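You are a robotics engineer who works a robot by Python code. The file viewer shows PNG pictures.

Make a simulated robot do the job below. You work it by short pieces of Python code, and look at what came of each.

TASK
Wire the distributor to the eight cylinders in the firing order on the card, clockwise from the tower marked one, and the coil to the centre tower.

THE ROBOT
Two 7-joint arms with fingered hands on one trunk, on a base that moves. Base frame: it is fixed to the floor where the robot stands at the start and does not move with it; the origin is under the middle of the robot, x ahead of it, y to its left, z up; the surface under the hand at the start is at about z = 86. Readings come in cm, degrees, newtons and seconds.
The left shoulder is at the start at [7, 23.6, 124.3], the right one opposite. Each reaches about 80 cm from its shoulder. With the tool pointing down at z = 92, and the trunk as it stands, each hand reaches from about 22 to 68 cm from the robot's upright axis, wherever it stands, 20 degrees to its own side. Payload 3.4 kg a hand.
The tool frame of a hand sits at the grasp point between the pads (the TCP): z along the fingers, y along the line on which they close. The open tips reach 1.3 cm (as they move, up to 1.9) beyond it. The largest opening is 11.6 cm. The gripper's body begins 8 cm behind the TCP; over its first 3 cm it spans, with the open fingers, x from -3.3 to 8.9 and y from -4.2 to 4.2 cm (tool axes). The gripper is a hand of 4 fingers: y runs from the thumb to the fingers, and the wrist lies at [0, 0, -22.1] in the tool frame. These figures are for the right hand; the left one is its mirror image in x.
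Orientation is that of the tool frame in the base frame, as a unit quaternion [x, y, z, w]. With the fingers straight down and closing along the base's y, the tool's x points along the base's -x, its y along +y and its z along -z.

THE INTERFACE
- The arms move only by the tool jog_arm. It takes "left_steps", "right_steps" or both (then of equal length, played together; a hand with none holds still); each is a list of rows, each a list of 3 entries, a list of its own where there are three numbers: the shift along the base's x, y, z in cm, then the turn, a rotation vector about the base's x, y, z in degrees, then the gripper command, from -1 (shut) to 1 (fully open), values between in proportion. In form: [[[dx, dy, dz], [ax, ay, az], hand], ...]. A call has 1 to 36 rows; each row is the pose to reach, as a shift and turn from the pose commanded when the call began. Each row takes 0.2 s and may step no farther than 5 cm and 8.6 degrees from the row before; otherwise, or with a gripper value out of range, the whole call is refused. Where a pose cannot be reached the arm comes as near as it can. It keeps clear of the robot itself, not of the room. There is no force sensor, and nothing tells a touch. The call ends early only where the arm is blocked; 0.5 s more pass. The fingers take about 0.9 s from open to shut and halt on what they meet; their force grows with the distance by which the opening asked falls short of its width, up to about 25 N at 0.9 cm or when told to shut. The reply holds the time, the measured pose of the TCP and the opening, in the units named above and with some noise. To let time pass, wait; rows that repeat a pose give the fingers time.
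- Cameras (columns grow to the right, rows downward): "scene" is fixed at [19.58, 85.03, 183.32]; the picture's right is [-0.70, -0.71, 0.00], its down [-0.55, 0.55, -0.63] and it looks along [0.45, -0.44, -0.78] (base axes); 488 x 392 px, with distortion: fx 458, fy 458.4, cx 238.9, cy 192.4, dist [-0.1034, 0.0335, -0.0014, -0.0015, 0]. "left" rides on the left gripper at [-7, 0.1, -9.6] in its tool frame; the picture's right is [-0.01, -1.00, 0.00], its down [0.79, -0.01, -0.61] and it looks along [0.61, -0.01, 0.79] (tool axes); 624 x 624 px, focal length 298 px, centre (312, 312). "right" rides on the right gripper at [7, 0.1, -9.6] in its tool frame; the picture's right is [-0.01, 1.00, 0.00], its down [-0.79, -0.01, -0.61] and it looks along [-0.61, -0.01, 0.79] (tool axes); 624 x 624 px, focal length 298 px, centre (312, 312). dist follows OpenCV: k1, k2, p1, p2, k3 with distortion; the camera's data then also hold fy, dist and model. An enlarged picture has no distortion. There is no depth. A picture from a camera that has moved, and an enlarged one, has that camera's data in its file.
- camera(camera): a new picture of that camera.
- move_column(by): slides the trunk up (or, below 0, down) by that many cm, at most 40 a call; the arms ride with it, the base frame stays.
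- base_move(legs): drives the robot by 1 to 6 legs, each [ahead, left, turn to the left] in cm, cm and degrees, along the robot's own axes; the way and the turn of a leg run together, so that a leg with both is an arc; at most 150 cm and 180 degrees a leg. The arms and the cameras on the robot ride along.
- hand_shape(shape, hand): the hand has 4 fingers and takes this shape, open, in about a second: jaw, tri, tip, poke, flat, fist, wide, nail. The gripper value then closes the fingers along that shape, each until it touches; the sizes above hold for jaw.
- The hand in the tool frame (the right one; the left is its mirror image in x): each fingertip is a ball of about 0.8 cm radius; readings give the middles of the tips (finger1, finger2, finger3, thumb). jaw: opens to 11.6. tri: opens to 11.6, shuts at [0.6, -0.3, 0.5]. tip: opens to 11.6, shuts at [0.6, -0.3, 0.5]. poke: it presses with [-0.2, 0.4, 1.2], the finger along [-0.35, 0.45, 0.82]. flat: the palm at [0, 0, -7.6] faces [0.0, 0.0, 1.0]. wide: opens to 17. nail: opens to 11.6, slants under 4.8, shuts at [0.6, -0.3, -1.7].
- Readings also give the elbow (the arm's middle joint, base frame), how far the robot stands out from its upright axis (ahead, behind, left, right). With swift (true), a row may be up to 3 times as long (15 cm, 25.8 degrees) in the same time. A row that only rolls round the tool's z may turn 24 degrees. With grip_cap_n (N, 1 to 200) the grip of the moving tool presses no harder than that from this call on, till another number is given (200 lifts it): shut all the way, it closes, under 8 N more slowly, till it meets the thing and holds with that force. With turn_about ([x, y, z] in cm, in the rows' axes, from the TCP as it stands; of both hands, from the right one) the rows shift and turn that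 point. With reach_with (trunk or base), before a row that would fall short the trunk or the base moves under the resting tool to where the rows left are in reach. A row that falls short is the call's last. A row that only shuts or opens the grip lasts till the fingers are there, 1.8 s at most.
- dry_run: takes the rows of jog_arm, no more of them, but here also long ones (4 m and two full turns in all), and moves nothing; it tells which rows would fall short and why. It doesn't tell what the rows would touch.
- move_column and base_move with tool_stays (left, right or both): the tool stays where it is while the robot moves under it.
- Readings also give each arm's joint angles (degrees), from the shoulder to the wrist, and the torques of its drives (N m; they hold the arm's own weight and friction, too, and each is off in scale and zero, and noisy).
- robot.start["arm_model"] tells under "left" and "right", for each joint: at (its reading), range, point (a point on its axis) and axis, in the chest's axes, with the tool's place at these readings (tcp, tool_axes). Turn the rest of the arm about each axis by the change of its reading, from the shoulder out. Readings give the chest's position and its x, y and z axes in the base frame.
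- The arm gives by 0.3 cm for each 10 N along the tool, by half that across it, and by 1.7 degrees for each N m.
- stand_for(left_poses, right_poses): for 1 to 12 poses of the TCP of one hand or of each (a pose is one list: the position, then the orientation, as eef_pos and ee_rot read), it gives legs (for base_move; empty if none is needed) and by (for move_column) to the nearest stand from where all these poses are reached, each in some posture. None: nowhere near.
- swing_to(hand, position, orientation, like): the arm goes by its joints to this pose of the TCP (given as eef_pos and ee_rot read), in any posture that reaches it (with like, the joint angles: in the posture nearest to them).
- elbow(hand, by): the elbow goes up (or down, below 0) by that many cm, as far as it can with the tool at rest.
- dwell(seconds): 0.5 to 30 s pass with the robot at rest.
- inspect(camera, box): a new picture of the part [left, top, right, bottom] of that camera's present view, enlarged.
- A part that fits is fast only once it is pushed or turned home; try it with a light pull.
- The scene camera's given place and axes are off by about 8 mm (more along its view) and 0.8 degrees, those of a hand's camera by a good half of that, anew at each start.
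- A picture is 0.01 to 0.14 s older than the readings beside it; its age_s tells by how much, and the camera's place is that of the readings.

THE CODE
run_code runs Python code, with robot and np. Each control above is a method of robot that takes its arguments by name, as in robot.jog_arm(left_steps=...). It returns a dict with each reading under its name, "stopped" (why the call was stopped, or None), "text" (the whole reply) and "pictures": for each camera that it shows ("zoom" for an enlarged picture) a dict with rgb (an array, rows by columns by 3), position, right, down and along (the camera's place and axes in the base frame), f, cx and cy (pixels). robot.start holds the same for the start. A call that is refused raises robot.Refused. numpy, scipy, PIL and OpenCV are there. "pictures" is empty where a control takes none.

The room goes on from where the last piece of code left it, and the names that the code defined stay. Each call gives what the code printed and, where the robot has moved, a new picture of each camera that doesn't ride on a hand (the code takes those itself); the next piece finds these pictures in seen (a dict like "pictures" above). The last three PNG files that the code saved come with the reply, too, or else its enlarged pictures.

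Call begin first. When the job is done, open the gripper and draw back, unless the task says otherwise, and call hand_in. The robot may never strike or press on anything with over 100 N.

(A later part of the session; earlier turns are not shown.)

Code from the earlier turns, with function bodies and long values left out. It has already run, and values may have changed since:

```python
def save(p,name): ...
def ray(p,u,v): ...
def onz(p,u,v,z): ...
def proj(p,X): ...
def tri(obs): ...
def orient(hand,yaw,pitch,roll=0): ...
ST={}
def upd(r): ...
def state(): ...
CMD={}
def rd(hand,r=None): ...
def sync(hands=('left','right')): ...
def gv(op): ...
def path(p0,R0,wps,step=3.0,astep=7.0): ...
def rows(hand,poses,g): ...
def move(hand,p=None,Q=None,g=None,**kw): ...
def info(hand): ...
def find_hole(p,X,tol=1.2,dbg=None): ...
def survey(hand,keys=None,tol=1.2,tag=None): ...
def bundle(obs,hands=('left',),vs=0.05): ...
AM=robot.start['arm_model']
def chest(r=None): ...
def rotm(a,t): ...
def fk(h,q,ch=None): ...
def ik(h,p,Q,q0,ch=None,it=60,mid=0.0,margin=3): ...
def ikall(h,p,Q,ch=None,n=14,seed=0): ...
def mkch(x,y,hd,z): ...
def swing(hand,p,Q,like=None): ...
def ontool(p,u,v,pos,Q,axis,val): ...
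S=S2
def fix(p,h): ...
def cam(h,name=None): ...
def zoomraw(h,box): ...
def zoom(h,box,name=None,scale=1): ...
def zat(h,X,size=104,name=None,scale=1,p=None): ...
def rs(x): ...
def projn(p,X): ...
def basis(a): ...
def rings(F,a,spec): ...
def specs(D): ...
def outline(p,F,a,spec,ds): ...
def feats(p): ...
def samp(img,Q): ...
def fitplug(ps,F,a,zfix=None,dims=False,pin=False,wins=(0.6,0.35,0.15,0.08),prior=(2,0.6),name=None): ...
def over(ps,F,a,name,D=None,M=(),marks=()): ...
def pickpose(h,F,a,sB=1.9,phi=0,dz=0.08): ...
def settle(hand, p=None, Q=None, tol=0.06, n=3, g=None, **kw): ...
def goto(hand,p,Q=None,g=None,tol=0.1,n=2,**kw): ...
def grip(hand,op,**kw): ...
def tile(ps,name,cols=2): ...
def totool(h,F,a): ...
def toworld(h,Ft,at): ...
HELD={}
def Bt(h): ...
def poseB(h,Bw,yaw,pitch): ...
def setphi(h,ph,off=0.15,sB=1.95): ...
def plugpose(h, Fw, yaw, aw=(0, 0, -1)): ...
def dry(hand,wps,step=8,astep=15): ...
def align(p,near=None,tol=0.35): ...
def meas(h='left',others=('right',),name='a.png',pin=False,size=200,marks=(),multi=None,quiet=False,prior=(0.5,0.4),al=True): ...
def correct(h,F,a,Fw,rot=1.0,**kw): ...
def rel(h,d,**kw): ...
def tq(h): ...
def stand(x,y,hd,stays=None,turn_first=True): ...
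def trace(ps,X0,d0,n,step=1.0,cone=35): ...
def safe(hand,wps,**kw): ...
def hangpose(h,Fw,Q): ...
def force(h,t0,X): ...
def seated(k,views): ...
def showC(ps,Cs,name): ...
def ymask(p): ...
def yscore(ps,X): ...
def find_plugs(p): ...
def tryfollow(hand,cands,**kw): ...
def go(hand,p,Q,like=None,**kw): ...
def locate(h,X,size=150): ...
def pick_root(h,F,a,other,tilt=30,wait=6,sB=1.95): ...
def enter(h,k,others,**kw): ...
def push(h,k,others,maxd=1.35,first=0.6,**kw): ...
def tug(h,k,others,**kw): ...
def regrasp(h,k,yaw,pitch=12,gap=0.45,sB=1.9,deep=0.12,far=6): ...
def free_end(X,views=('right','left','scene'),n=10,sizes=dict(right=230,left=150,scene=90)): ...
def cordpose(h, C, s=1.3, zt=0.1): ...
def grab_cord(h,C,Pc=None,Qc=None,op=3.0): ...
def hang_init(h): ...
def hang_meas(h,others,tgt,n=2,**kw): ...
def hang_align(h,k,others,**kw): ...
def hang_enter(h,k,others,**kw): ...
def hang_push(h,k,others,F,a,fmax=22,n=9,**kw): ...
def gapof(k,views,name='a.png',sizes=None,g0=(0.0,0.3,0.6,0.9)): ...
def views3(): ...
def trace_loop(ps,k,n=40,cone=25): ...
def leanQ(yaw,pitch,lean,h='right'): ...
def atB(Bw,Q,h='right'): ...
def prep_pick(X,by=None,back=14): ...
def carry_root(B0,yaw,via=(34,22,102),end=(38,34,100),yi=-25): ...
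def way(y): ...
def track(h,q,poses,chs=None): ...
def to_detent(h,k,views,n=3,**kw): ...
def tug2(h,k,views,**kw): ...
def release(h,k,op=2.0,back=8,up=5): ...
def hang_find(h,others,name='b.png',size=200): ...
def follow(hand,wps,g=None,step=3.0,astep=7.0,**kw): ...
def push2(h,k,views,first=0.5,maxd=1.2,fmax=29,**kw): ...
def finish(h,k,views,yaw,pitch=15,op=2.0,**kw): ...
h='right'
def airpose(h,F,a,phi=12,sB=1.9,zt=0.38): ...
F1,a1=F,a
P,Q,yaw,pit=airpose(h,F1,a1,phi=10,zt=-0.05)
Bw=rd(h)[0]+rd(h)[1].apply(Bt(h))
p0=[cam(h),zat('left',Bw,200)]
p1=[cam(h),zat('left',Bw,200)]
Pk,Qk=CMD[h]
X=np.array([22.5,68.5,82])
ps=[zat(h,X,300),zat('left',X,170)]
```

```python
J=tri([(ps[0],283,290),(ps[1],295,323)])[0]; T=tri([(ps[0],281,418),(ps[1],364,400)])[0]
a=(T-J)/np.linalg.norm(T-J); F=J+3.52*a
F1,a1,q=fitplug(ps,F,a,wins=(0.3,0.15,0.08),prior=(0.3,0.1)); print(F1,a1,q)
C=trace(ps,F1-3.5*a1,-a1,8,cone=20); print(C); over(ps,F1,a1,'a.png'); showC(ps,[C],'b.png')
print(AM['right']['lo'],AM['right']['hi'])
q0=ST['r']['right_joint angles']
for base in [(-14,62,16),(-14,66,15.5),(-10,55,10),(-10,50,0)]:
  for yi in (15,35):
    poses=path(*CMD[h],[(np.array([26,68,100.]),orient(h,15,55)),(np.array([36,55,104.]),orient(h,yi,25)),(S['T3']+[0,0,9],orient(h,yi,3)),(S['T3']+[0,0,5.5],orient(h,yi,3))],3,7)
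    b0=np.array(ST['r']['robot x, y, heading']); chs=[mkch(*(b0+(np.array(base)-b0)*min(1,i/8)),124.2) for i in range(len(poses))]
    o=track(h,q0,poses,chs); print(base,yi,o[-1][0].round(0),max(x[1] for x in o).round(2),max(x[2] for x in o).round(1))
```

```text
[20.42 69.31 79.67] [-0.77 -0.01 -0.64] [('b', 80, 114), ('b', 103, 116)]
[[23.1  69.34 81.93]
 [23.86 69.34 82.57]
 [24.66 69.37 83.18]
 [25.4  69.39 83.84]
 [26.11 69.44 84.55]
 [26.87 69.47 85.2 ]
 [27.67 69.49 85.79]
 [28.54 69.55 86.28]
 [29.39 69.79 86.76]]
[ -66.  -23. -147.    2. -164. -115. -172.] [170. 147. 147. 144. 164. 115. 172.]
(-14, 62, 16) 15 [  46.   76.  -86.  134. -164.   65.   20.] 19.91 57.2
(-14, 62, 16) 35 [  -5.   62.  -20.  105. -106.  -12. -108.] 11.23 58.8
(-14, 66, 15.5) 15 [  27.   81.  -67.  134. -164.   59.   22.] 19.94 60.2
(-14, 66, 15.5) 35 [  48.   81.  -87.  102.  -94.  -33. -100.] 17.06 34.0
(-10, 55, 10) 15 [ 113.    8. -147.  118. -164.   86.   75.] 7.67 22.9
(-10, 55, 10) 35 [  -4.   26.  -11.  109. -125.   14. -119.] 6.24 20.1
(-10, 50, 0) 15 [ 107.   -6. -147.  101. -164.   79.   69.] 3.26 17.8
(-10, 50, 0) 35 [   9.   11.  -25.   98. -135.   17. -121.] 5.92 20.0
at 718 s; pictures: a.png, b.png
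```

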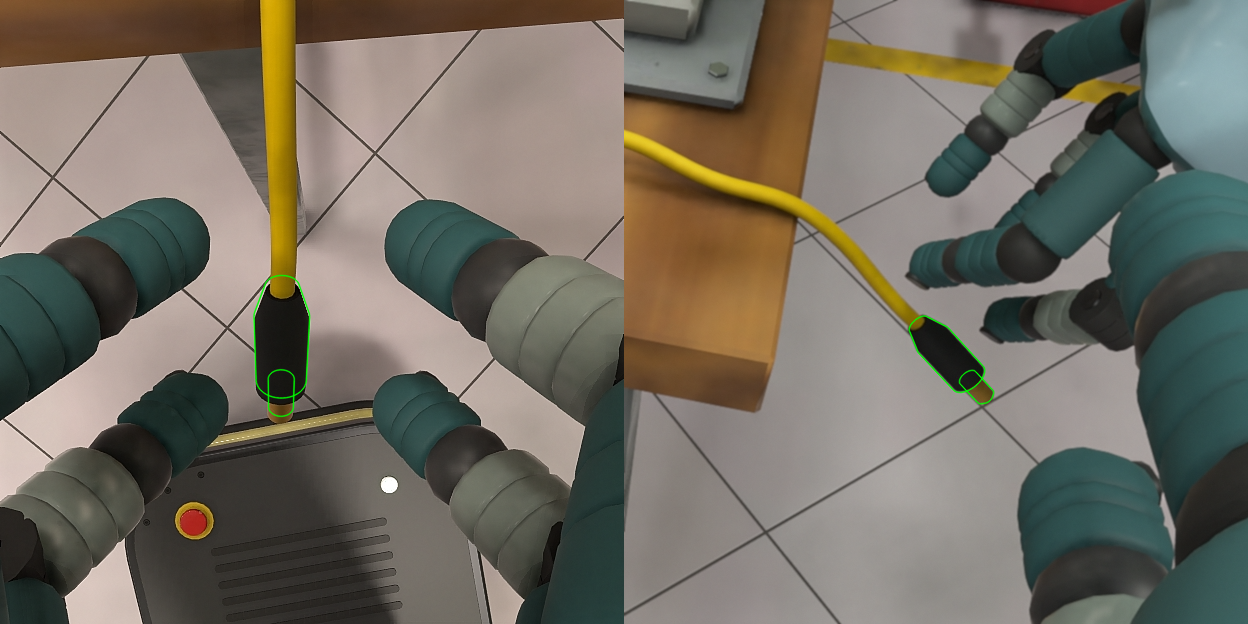

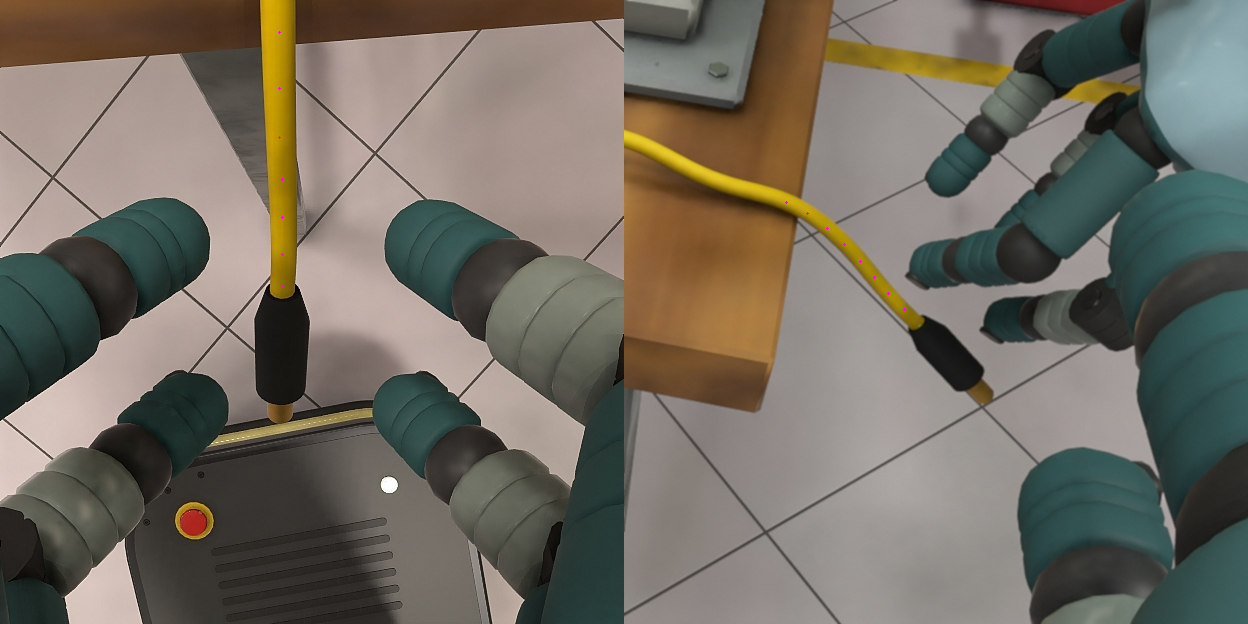

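```python
Pc,Qc=cordpose(h,C,s=1.0,zt=0.1); print(Pc)
def margin(h,q): m=AM[h]; return np.minimum(q-m['lo'],m['hi']-q).min()
res=[]
for base in [(-14.4,66.6,15.5),(-24,66,10),(-22,74,0),(-24,60,0)]:
    ch=mkch(*base,124.2)
    for mg,q,el in ikall(h,Pc,Qc,ch,n=16):
        for endb,yi in [((-14,64,0),5),((-14,70,-5),0),((-14,62,16),15)]:
            poses=path(Pc,Qc,[(Pc+[0,0,16],orient(h,5,45)),(np.array([36,55,104.]),orient(h,yi,20)),(S['T3']+[0,0,9],orient(h,yi,2)),(S['T3']+[0,0,5.5],orient(h,yi,2))],3,7)
            N=len(poses); b0=np.array(base); chs=[mkch(*(b0+(np.array(endb)-b0)*np.clip((i-8)/(N-12),0,1)),124.2) for i in range(N)]
            o=track(h,q,poses,chs); e=max(x[1] for x in o); mm=min(margin(h,x[0]) for x in o)
            if e<0.3: res.append((mm,base,endb,yi,q.round(0),el.round(0),o[-1][0].round(0)))
res.sort(key=lambda t:-t[0])
for r_ in res[:14]: print(r_)
```

```text
cord yaw 2 pitch 49
[25.23 69.4  83.9 ]
(np.float64(17.412476774025947), (-24, 66, 10), (-14, 70, -5), 0, array([  80.,   14., -124.,   99.,   29.,  -71., -149.]), array([ 14.,  44., 118.]), array([  73.,   42., -110.,   95.,  -35.,  -59., -146.]))
(np.float64(16.860557213788525), (-22, 74, 0), (-14, 70, -5), 0, array([ -3.,   0., -34., 105., -24., -67., 124.]), array([-14.,  52.,  97.]), array([  7.,  -1.,  -8.,  95., -12., -14., 102.]))
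(np.float64(16.655364720096117), (-24, 66, 10), (-14, 64, 0), 5, array([  80.,   14., -124.,   99.,   29.,  -71., -149.]), array([ 14.,  44., 118.]), array([  72.,   43., -110.,   99.,  -35.,  -62., -148.]))
(np.float64(16.05740169967774), (-24, 66, 10), (-14, 64, 0), 5, array([  0.,  -5., -34.,  99., -31., -70., 132.]), array([-11.,  48.,  97.]), array([  4.,  -1.,  -9.,  99., -14., -15., 103.]))
(np.float64(16.05740169967774), (-24, 66, 10), (-14, 70, -5), 0, array([  0.,  -5., -34.,  99., -31., -70., 132.]), array([-11.,  48.,  97.]), array([  7.,  -1.,  -8.,  95., -12., -14., 102.]))
(np.float64(16.014026346944632), (-22, 74, 0), (-14, 64, 0), 5, array([ -3.,   0., -34., 105., -24., -67., 124.]), array([-14.,  52.,  97.]), array([  4.,  -1.,  -9.,  99., -14., -15., 103.]))
(np.float64(15.161527209054725), (-22, 74, 0), (-14, 70, -5), 0, array([  83.,   16., -129.,  105.,   24.,  -67., -151.]), array([ 11.,  45., 119.]), array([  73.,   42., -110.,   95.,  -35.,  -59., -146.]))
(np.float64(14.32662629639185), (-22, 74, 0), (-14, 64, 0), 5, array([  83.,   16., -129.,  105.,   24.,  -67., -151.]), array([ 11.,  45., 119.]), array([  72.,   43., -110.,   99.,  -35.,  -62., -148.]))
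(np.float64(13.187971838227469), (-24, 60, 0), (-14, 64, 0), 5, array([  76.,   -8., -121.,   76.,   36.,  -67., -160.]), array([  8.,  43., 116.]), array([  72.,   43., -110.,   99.,  -35.,  -62., -148.]))
(np.float64(13.187971838227469), (-24, 60, 0), (-14, 70, -5), 0, array([  76.,   -8., -121.,   76.,   36.,  -67., -160.]), array([  8.,  43., 116.]), array([  73.,   42., -110.,   95.,  -35.,  -59., -146.]))
(np.float64(12.765081451338887), (-24, 60, 0), (-14, 62, 16), 15, array([  76.,   -8., -121.,   76.,   36.,  -67., -160.]), array([  8.,  43., 116.]), array([  53.,   71.,  -93.,  112.,  -49.,  -55., -145.]))
(np.float64(10.255183740130263), (-22, 74, 0), (-14, 62, 16), 15, array([ -3.,   0., -34., 105., -24., -67., 124.]), array([-14.,  52.,  97.]), array([-11.,  11.,   7., 112.,  16., -14.,  87.]))
(np.float64(9.68438204351429), (-24, 66, 10), (-14, 62, 16), 15, array([  0.,  -5., -34.,  99., -31., -70., 132.]), array([-11.,  48.,  97.]), array([-11.,  11.,   6., 112.,  15., -14.,  87.]))
(np.float64(9.00888039125551), (-24, 60, 0), (-14, 64, 0), 5, array([ 16., -14., -50.,  76., -29., -70., 143.]), array([ -9.,  45., 100.]), array([  4.,  -1.,  -9.,  99., -14., -15., 103.]))
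at 718 s; pictures: none, as the robot has not moved
```

```python
safe(h,[(CMD[h][0]+[-1,0,6],orient(h,yaw,65)),(np.array([23,66,104.]),orient(h,yaw,70))],step=2.5)
stand(-23,72,2,turn_first=False)
go('left',[24,96,103],orient('left',-78,15))
swing(h,[17,66,102],orient(h,2,45),like=[10,5,-34,110,-24,-60,120])
pre=Pc-Qc.apply([0,0,7.5])
print(dry(h,[(pre,Qc),(Pc,Qc),(Pc+[0,0,16],orient(h,5,45)),(np.array([36,55,104.]),orient(h,0,20))]))
tile([cam(h),cam('left')],'a.png')
```

```text
base [-22.68, 71.49, 1.9] L [25.63, 88.36, 105.95] R [13.21, 62.75, 103.91]
right [16.99, 65.95, 101.99] [0.923, 0.017, 0.384, -0.008] open 3.08 J [38.2, 30.1, -67.9, 142.0, 4.5, -111.1, 162.6] elb [1.44, 37.38, 105.74] base [-22.68, 71.48, 1.9] chest [-22.62, 71.71, 124.38]
every row is in reach
at 727 s; pictures: scene, a.png
```

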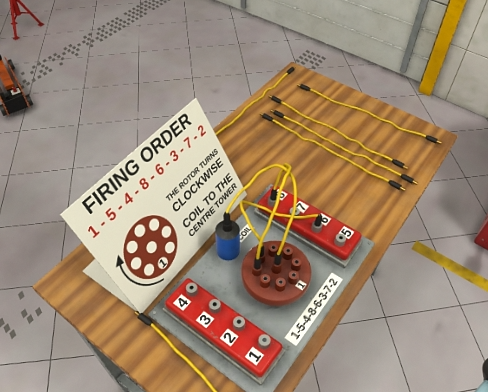

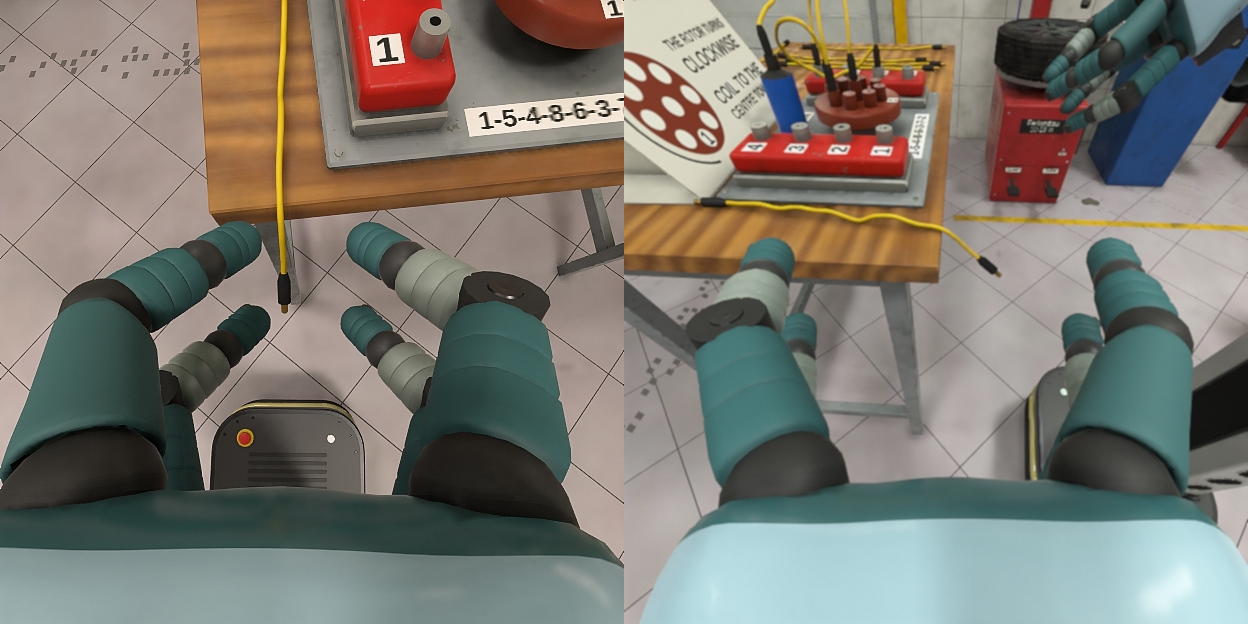

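```python
pre=Pc-Qc.apply([0,0,5])
safe(h,[(pre-Qc.apply([0,0,4]),Qc),(pre,Qc)],step=2,astep=5); goto(h,pre,Qc); info(h)
ps=[zat(h,C[1],280),zat('left',C[1],130)]
F1,a1,q=fitplug(ps,F1,a1,wins=(0.5,0.3,0.15,0.08),prior=(0.5,0.1)); print(F1,a1,q)
C=trace(ps,F1-3.5*a1,-a1,8,cone=20); print(C[:7])
Pc,Qc=cordpose(h,C,s=1.1,zt=0.12); print(Pc)
safe(h,[(Pc,Qc)],step=0.8); goto(h,Pc,Qc); info(h)
z1=[zat(h,C[2],280),zat('left',C[2],130)]; showC(ps+z1,[C[:8]],'a.png')
```

```text
right [21.96, 69.1, 87.65] [0.936, 0.02, 0.351, -0.007] open 3.08 J [18.1, 21.4, -60.4, 114.8, -10.2, -84.9, 152.7] elb [-5.2, 40.92, 99.9] base [-22.68, 71.48, 1.9] chest [-22.63, 71.73, 124.35]
[20.34 69.35 79.94] [-0.78  0.   -0.63] [('b', 106, 118), ('b', 107, 118)]
[[23.05 69.35 82.15]
 [23.83 69.35 82.79]
 [24.61 69.38 83.41]
 [25.35 69.4  84.08]
 [26.07 69.43 84.78]
 [26.82 69.46 85.44]
 [27.61 69.52 86.04]]
cord yaw 2 pitch 48
[25.24 69.4  84.2 ]
right [25.4, 69.49, 84.18] [0.934, 0.016, 0.357, -0.005] open 3.08 J [20.3, 19.0, -60.3, 103.5, -10.2, -76.9, 154.0] elb [-4.36, 42.19, 100.02] base [-22.68, 71.48, 1.9] chest [-22.62, 71.74, 124.35]
at 734 s; pictures: scene, a.png
```

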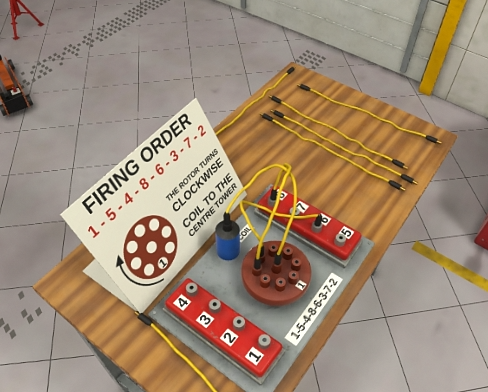

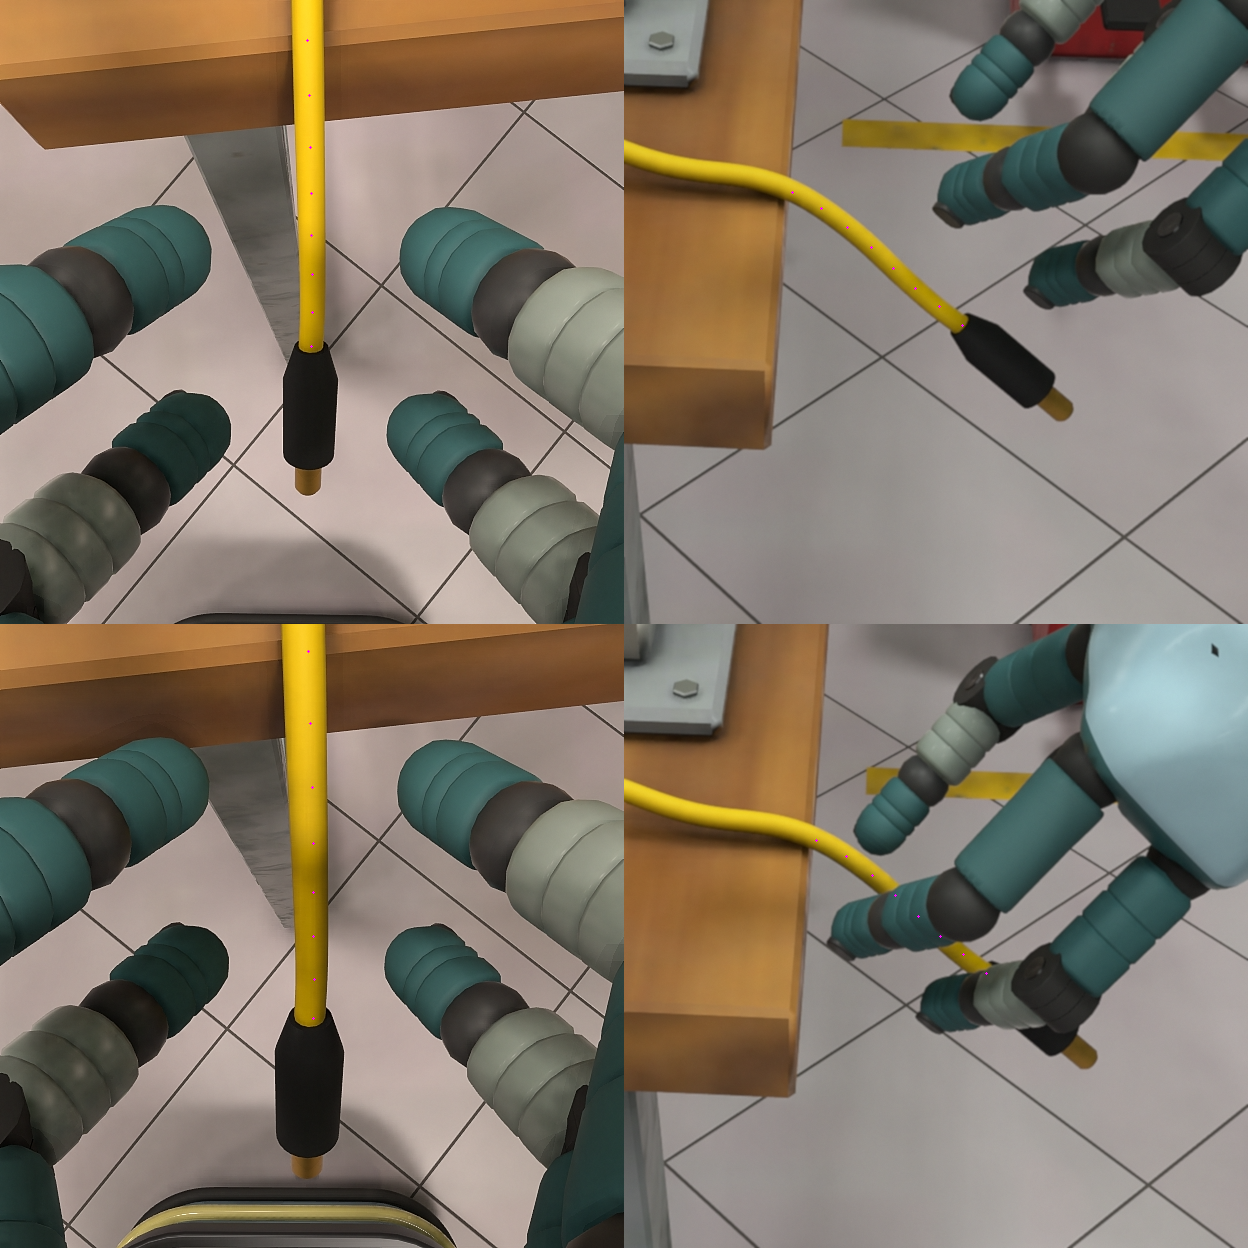

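```python
CMD[h]=(rd(h)[0],Qc); move(h,Pc-Qc.apply([0,0,0.03]),Qc,step=0.2); print(Qc.inv().apply(rd(h)[0]-Pc))
HELD[h]=totool(h,F1,a1); print(HELD[h])
grip(h,0,grip_cap_n=200); print(ST['r'][h+'_fingertips'])
rel(h,[0,0,3],step=1); print(ST['r'][h+'_fingertips'])
meas(h,['left'],al=False,name='a.png',size=260)
upd(robot.dwell(seconds=4)); print(ST['r'][h+'_fingertips'])
meas(h,['left'],al=False,name='b.png',size=260)
```

```text
[-0.15  0.03 -0.02]
(array([-6.34, -0.15, -0.08]), array([-1.  , -0.03, -0.05]))
[[1.91, 1.35, 0.52], [-1.88, 1.0, 0.51], [-1.87, -1.02, 0.64], [1.9, -0.67, 0.56]]
[[1.94, 1.29, 0.43], [-1.85, 0.92, 0.55], [-1.92, -0.88, 0.6], [1.9, -0.67, 0.56]]
F [20.48 69.68 82.86] a [-0.76  0.02 -0.65] tool [-6.25 -0.45  0.09] phi -1.3 side -2.8 [('b', 101, 112), ('b', 80, 119)] [None, None]
[[1.94, 1.29, 0.43], [-1.85, 0.92, 0.55], [-1.92, -0.88, 0.6], [1.9, -0.67, 0.56]]
F [20.48 69.68 82.87] a [-0.76  0.02 -0.65] tool [-6.25 -0.44  0.08] phi -1.3 side -2.8 [('b', 101, 112), ('b', 80, 119)] [None, None]
at 742 s; pictures: scene, a.png, b.png
```

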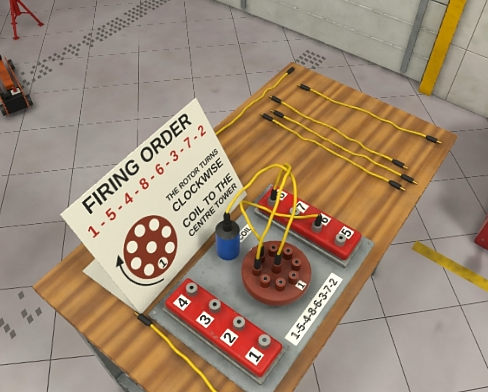

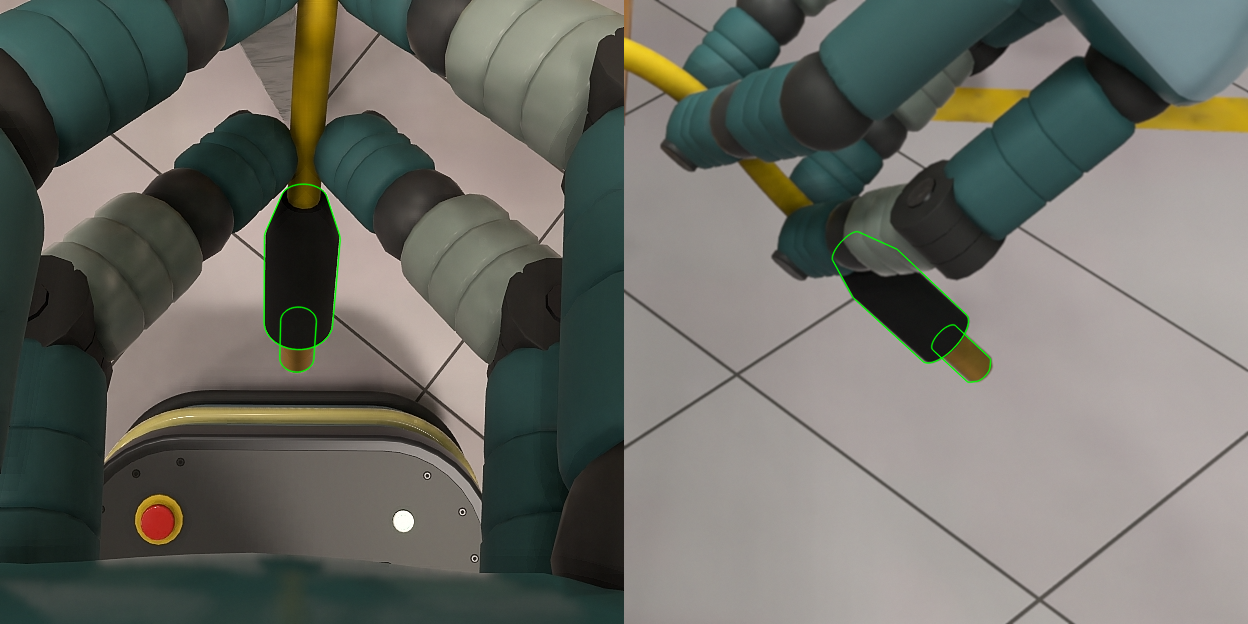

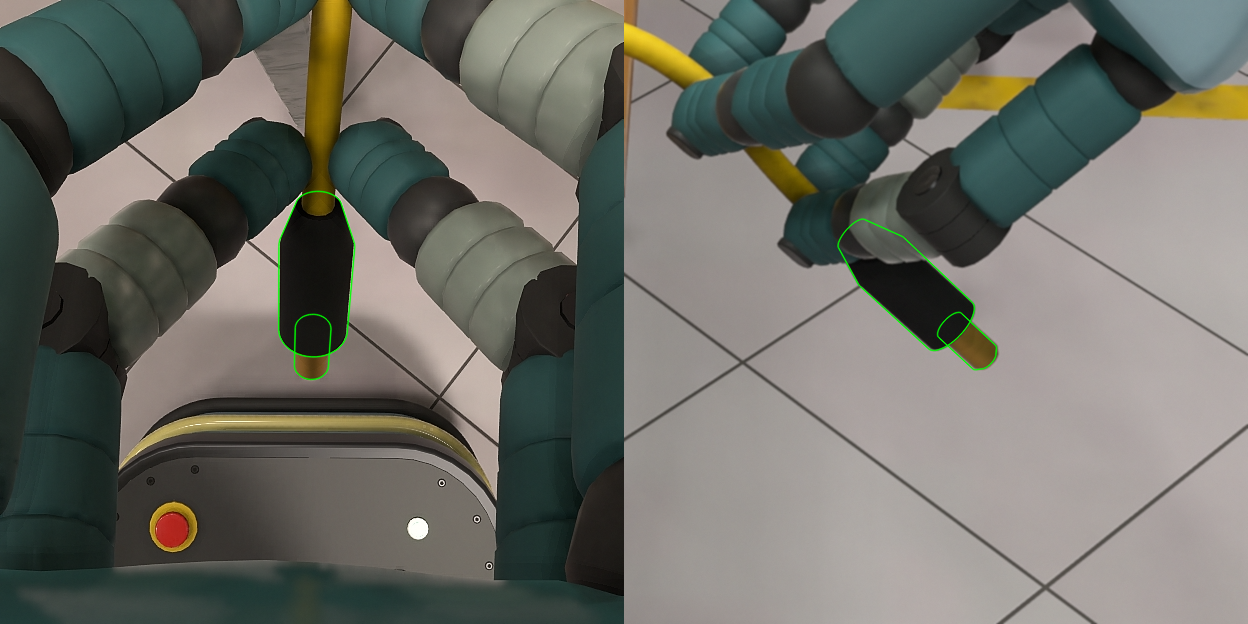

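```python
safe(h,[(np.array([25,69,97.]),orient(h,2,38)),(np.array([27,66,105.]),orient(h,2,20))],step=1.5,astep=4)
meas(h,['left'],al=False,name='a.png',size=260)
safe(h,[plugpose(h,[37,56,99],3)],step=1.5,astep=4); info(h)
meas(h,['left'],al=False,name='a.png',size=260)
tile([cam(h),cam('left')],'b.png')
```

```text
F [24.94 66.2  98.87] a [-0.39  0.03 -0.92] tool [-6.31 -0.34  0.28] phi -2.9 side -2.7 [('b', 100, 114), ('b', 132, 140)] [None, None]
right [36.16, 55.77, 105.31] [0.687, 0.035, 0.726, -0.001] open 0.0 J [2.7, 25.4, -26.4, 115.1, -49.7, -34.7, 156.4] elb [-11.22, 37.7, 99.18] base [-22.68, 71.48, 1.9] chest [-22.61, 71.68, 124.37]
F [36.91 55.6  98.99] a [-0.01 -0.04 -1.  ] tool [-6.35 -0.11  0.4 ] phi -3.5 side -0.8 [('b', 97, 114), ('b', 137, 150)] [None, None]
at 748 s; pictures: scene, a.png, b.png
```

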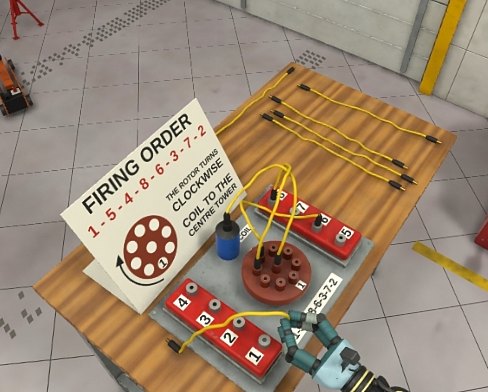

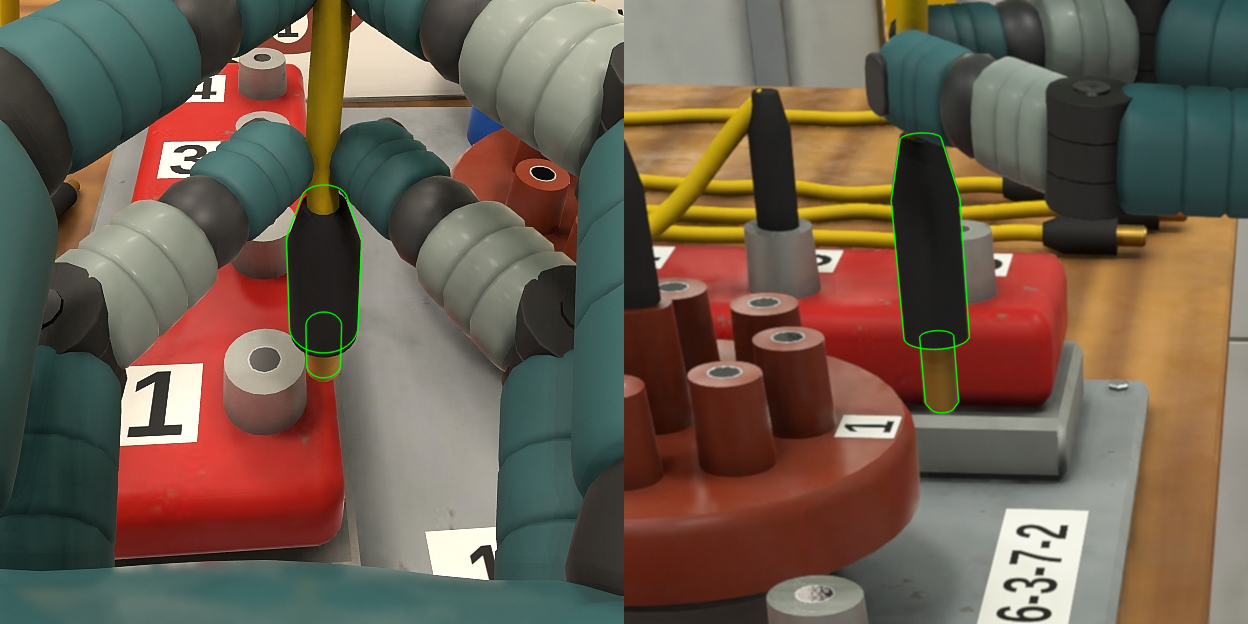

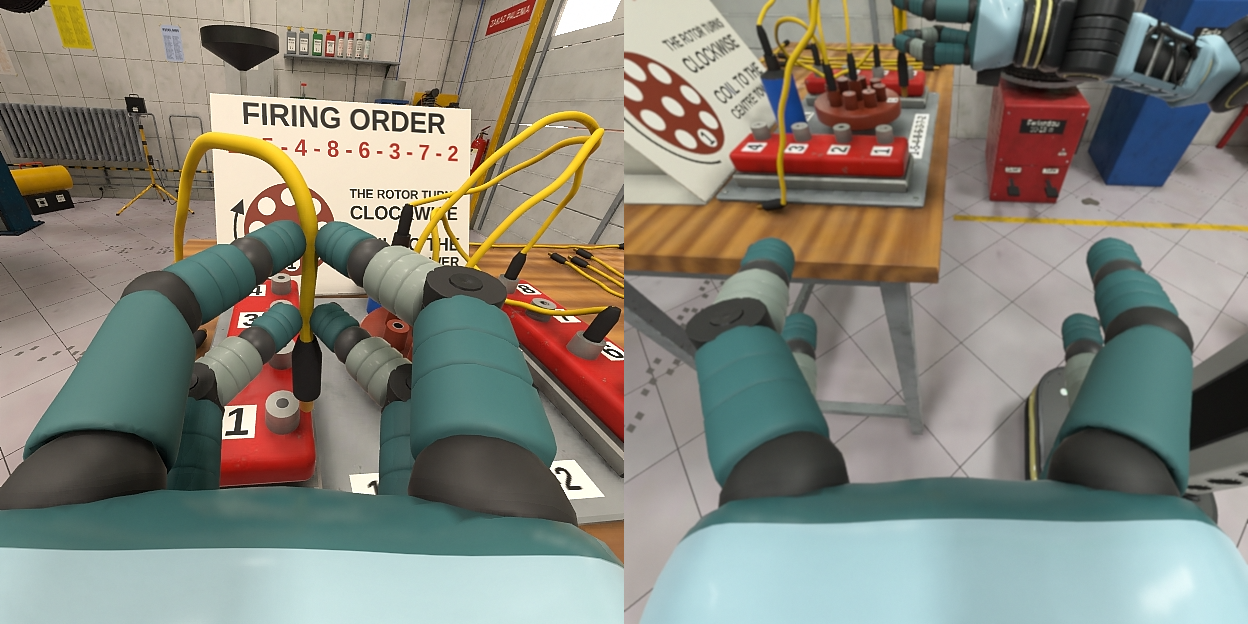

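```python
stand(-13,65,-2,stays='both'); info(h)
go('left',[42,81,104],orient('left',-80,12)); info('left')
k='T3'; tgt=S[k]
meas(h,['left'],al=False,name=None,size=260)
safe(h,[plugpose(h,[43,50,99.5],0),plugpose(h,tgt+[0,0,2.6],0)],step=1.2,astep=4); info(h)
meas(h,['left'],marks=[tgt],size=240); tile([cam(h),cam('left')],'b.png')
```

```text
base [-13.1, 64.94, -2.0] L [24.0, 95.85, 102.8] R [36.14, 55.75, 105.38]
right [36.14, 55.75, 105.38] [0.687, 0.034, 0.726, 0.0] open 0.0 J [-7.0, 17.3, -38.9, 124.6, -64.5, -41.4, 153.4] elb [-8.35, 34.89, 97.31] base [-13.1, 64.94, -2.0] chest [-13.19, 65.31, 124.28]
left [42.01, 80.9, 104.22] [0.503, 0.593, -0.405, 0.481] open 11.57 J [30.6, 43.8, -24.5, 79.1, 124.3, -70.7, 10.0] elb [7.96, 106.15, 108.06] base [-13.1, 64.93, -2.0] chest [-12.98, 65.24, 124.25]
F [36.91 55.72 98.95] a [-0.   -0.04 -1.  ] tool [-6.47 -0.26  0.43] phi -3.3 side -0.7 [('b', 95, 114), ('b', 124, 137)] [None, None]
right [48.55, 47.61, 103.82] [0.687, 0.004, 0.727, 0.002] open 0.0 J [5.2, 10.2, -20.5, 103.7, -51.4, -23.6, 149.3] elb [-2.09, 37.45, 97.52] base [-13.1, 64.93, -2.0] chest [-12.83, 65.2, 124.37]
F [49.56 47.37 97.17] a [ 0.03 -0.03 -1.  ] tool [-6.7   0.19  0.63] phi -1.5 side 1.2 [('b', 66, 112), ('b', 74, 137)] [(2, [-0.07, 0.09]), (4, [0.11, 0.04])]
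at 762 s; pictures: scene, a.png, b.png
```

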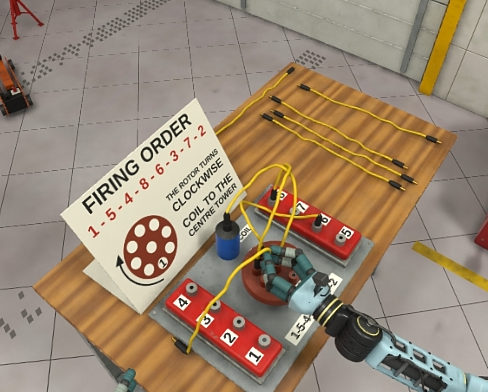

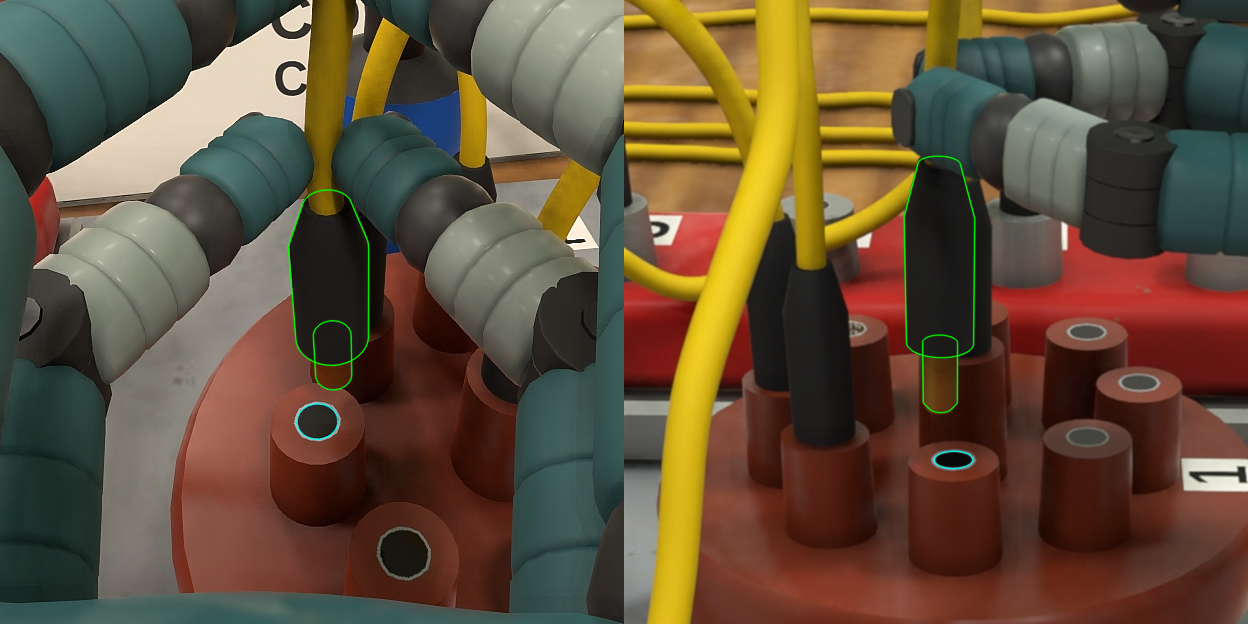

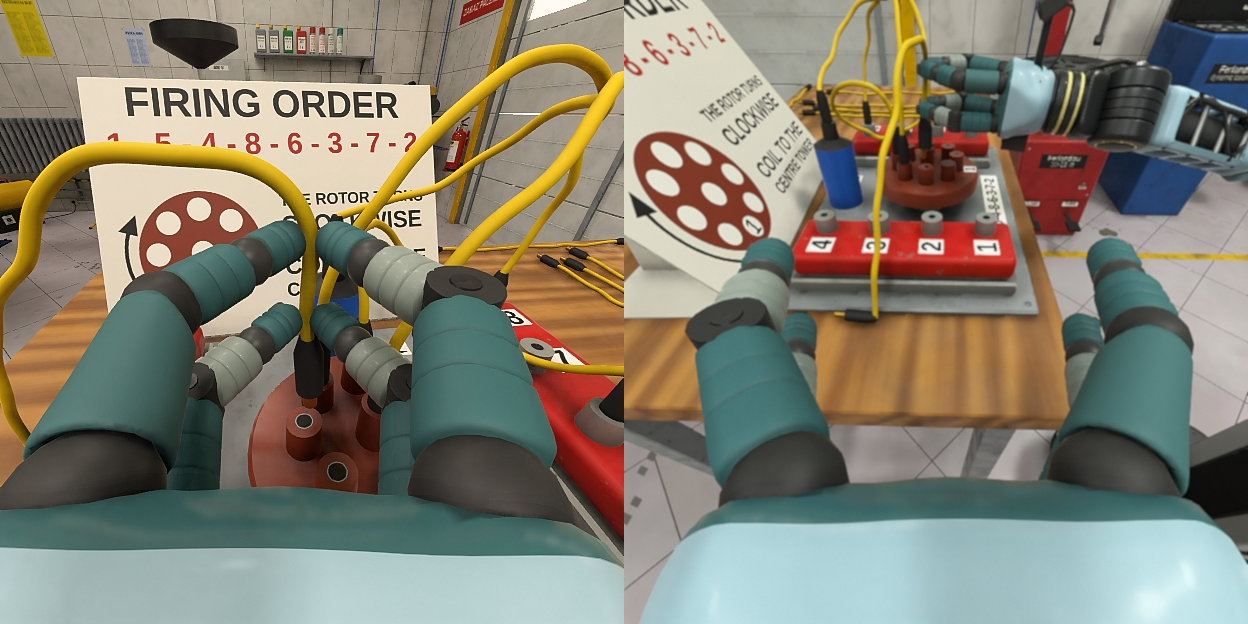

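```python
enter(h,k,['left'],size=240,pin=False); print(ST['r'][h+'_fingertips'])
```

```text
tip err [-0.1  -0.09  0.41] a [-0. -0. -1.]
tip err [-0.01 -0.02  0.44] a [-0.01 -0.   -1.  ]
face err [-0.01 -0.    1.02] a [ 0.   -0.02 -1.  ] force [ 0.8   0.84 -5.19] defl [ 0.09 -0.11 -0.07]
[[1.94, 1.29, 0.43], [-1.88, 1.04, 0.64], [-1.92, -0.88, 0.6], [1.9, -0.67, 0.56]]
at 765 s; pictures: scene, a.png
```

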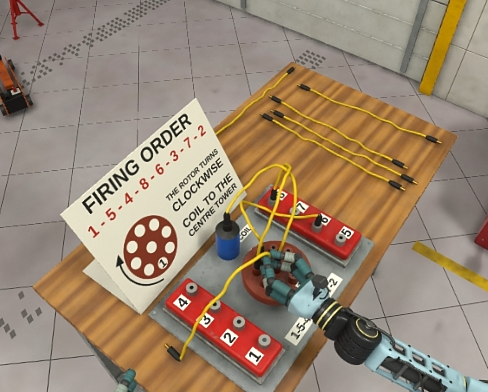

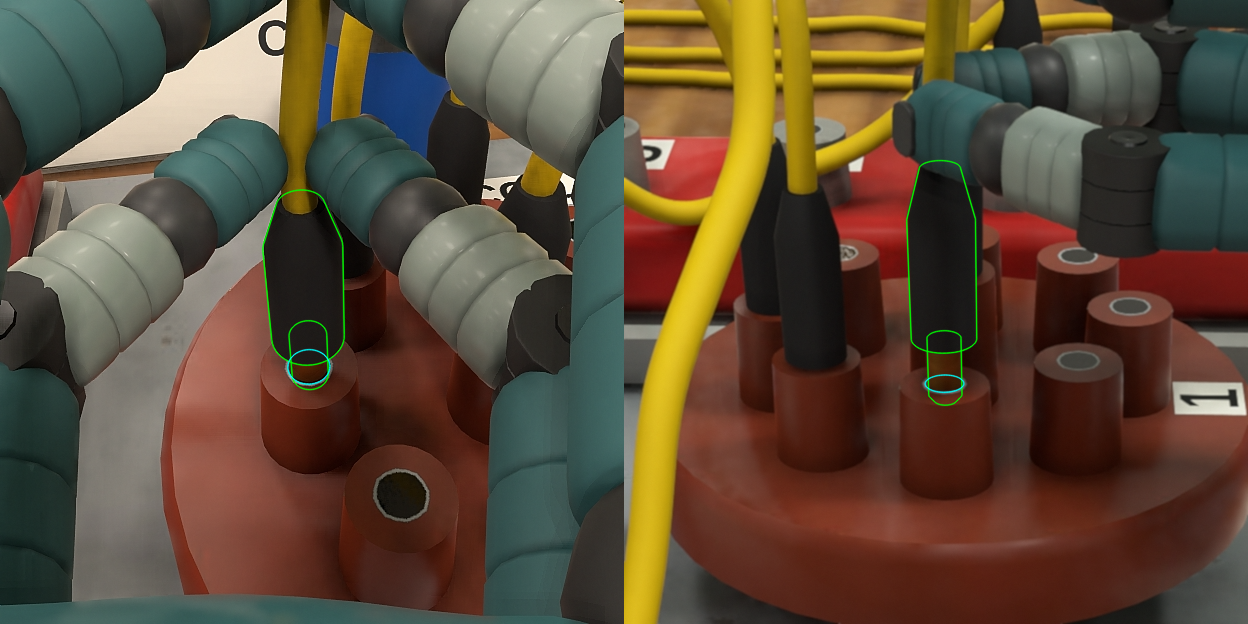

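```python
print(finish(h,k,['left'],0,pitch=12,op=2.2))
```

```text
gap 0.64 [('b', 104, 134)] [-1.24  1.97 -6.4 ]
gap 0.58 [('b', 102, 134)] [-0.82  1.94 -9.08]
right [49.36, 47.71, 99.26] [0.777, 0.001, 0.63, 0.0] open 2.3 J [11.1, 15.8, -26.0, 102.7, -26.7, -38.1, 135.5] elb [0.4, 34.93, 98.64] base [-13.1, 64.93, -2.0] chest [-13.03, 65.29, 124.26]
[[1.88, 0.71, 0.56], [-1.96, 1.53, 0.44], [-1.93, -1.19, 0.38], [1.91, -0.38, 0.54]] [ 1.55  1.12 -2.1 ]
gap 0.50 [('b', 72, 134)] force [  0.67   2.87 -10.4 ] defl [ 0.05 -0.05 -0.54] down -0.03
gap 0.44 [('b', 69, 133)] force [  0.56   4.27 -14.93] defl [-0.05 -0.11 -0.78] down 0.03
gap 0.08 [('b', 72, 133)] force [  0.33   3.72 -14.38] defl [-0.12 -0.2  -0.68] down 0.43
tug: gap 0.06 force [ 1.11 -1.1   8.81]
seated True True
True
at 777 s; pictures: scene, a.png
```

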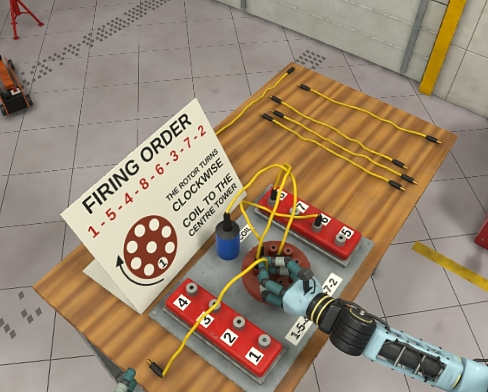

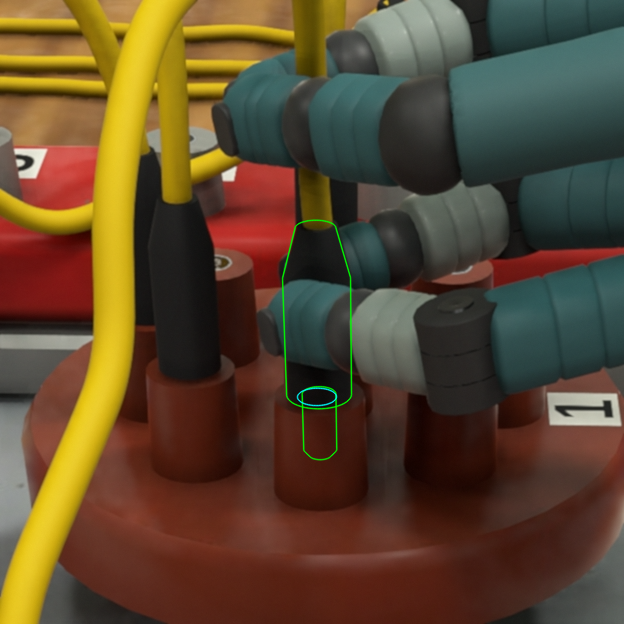

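```python
release(h,k,op=2.2,back=10,up=5)
print(gapof(k,['left','right']))
tile([cam('right'),cam('left'),zat('scene',[54,65,92],170)],'b.png')
```

```text
right [39.29, 47.86, 104.01] [0.777, 0.001, 0.63, -0.001] open 2.26 J [-4.2, 21.9, -25.0, 129.8, -26.8, -49.7, 132.4] elb [-6.85, 31.93, 98.43] base [-13.1, 64.93, -2.0] chest [-13.2, 65.19, 124.37]
(np.float64(0.2981136001526892), [('b', 85, 133), ('b', 85, 114)])
at 782 s; pictures: scene, a.png, b.png
```

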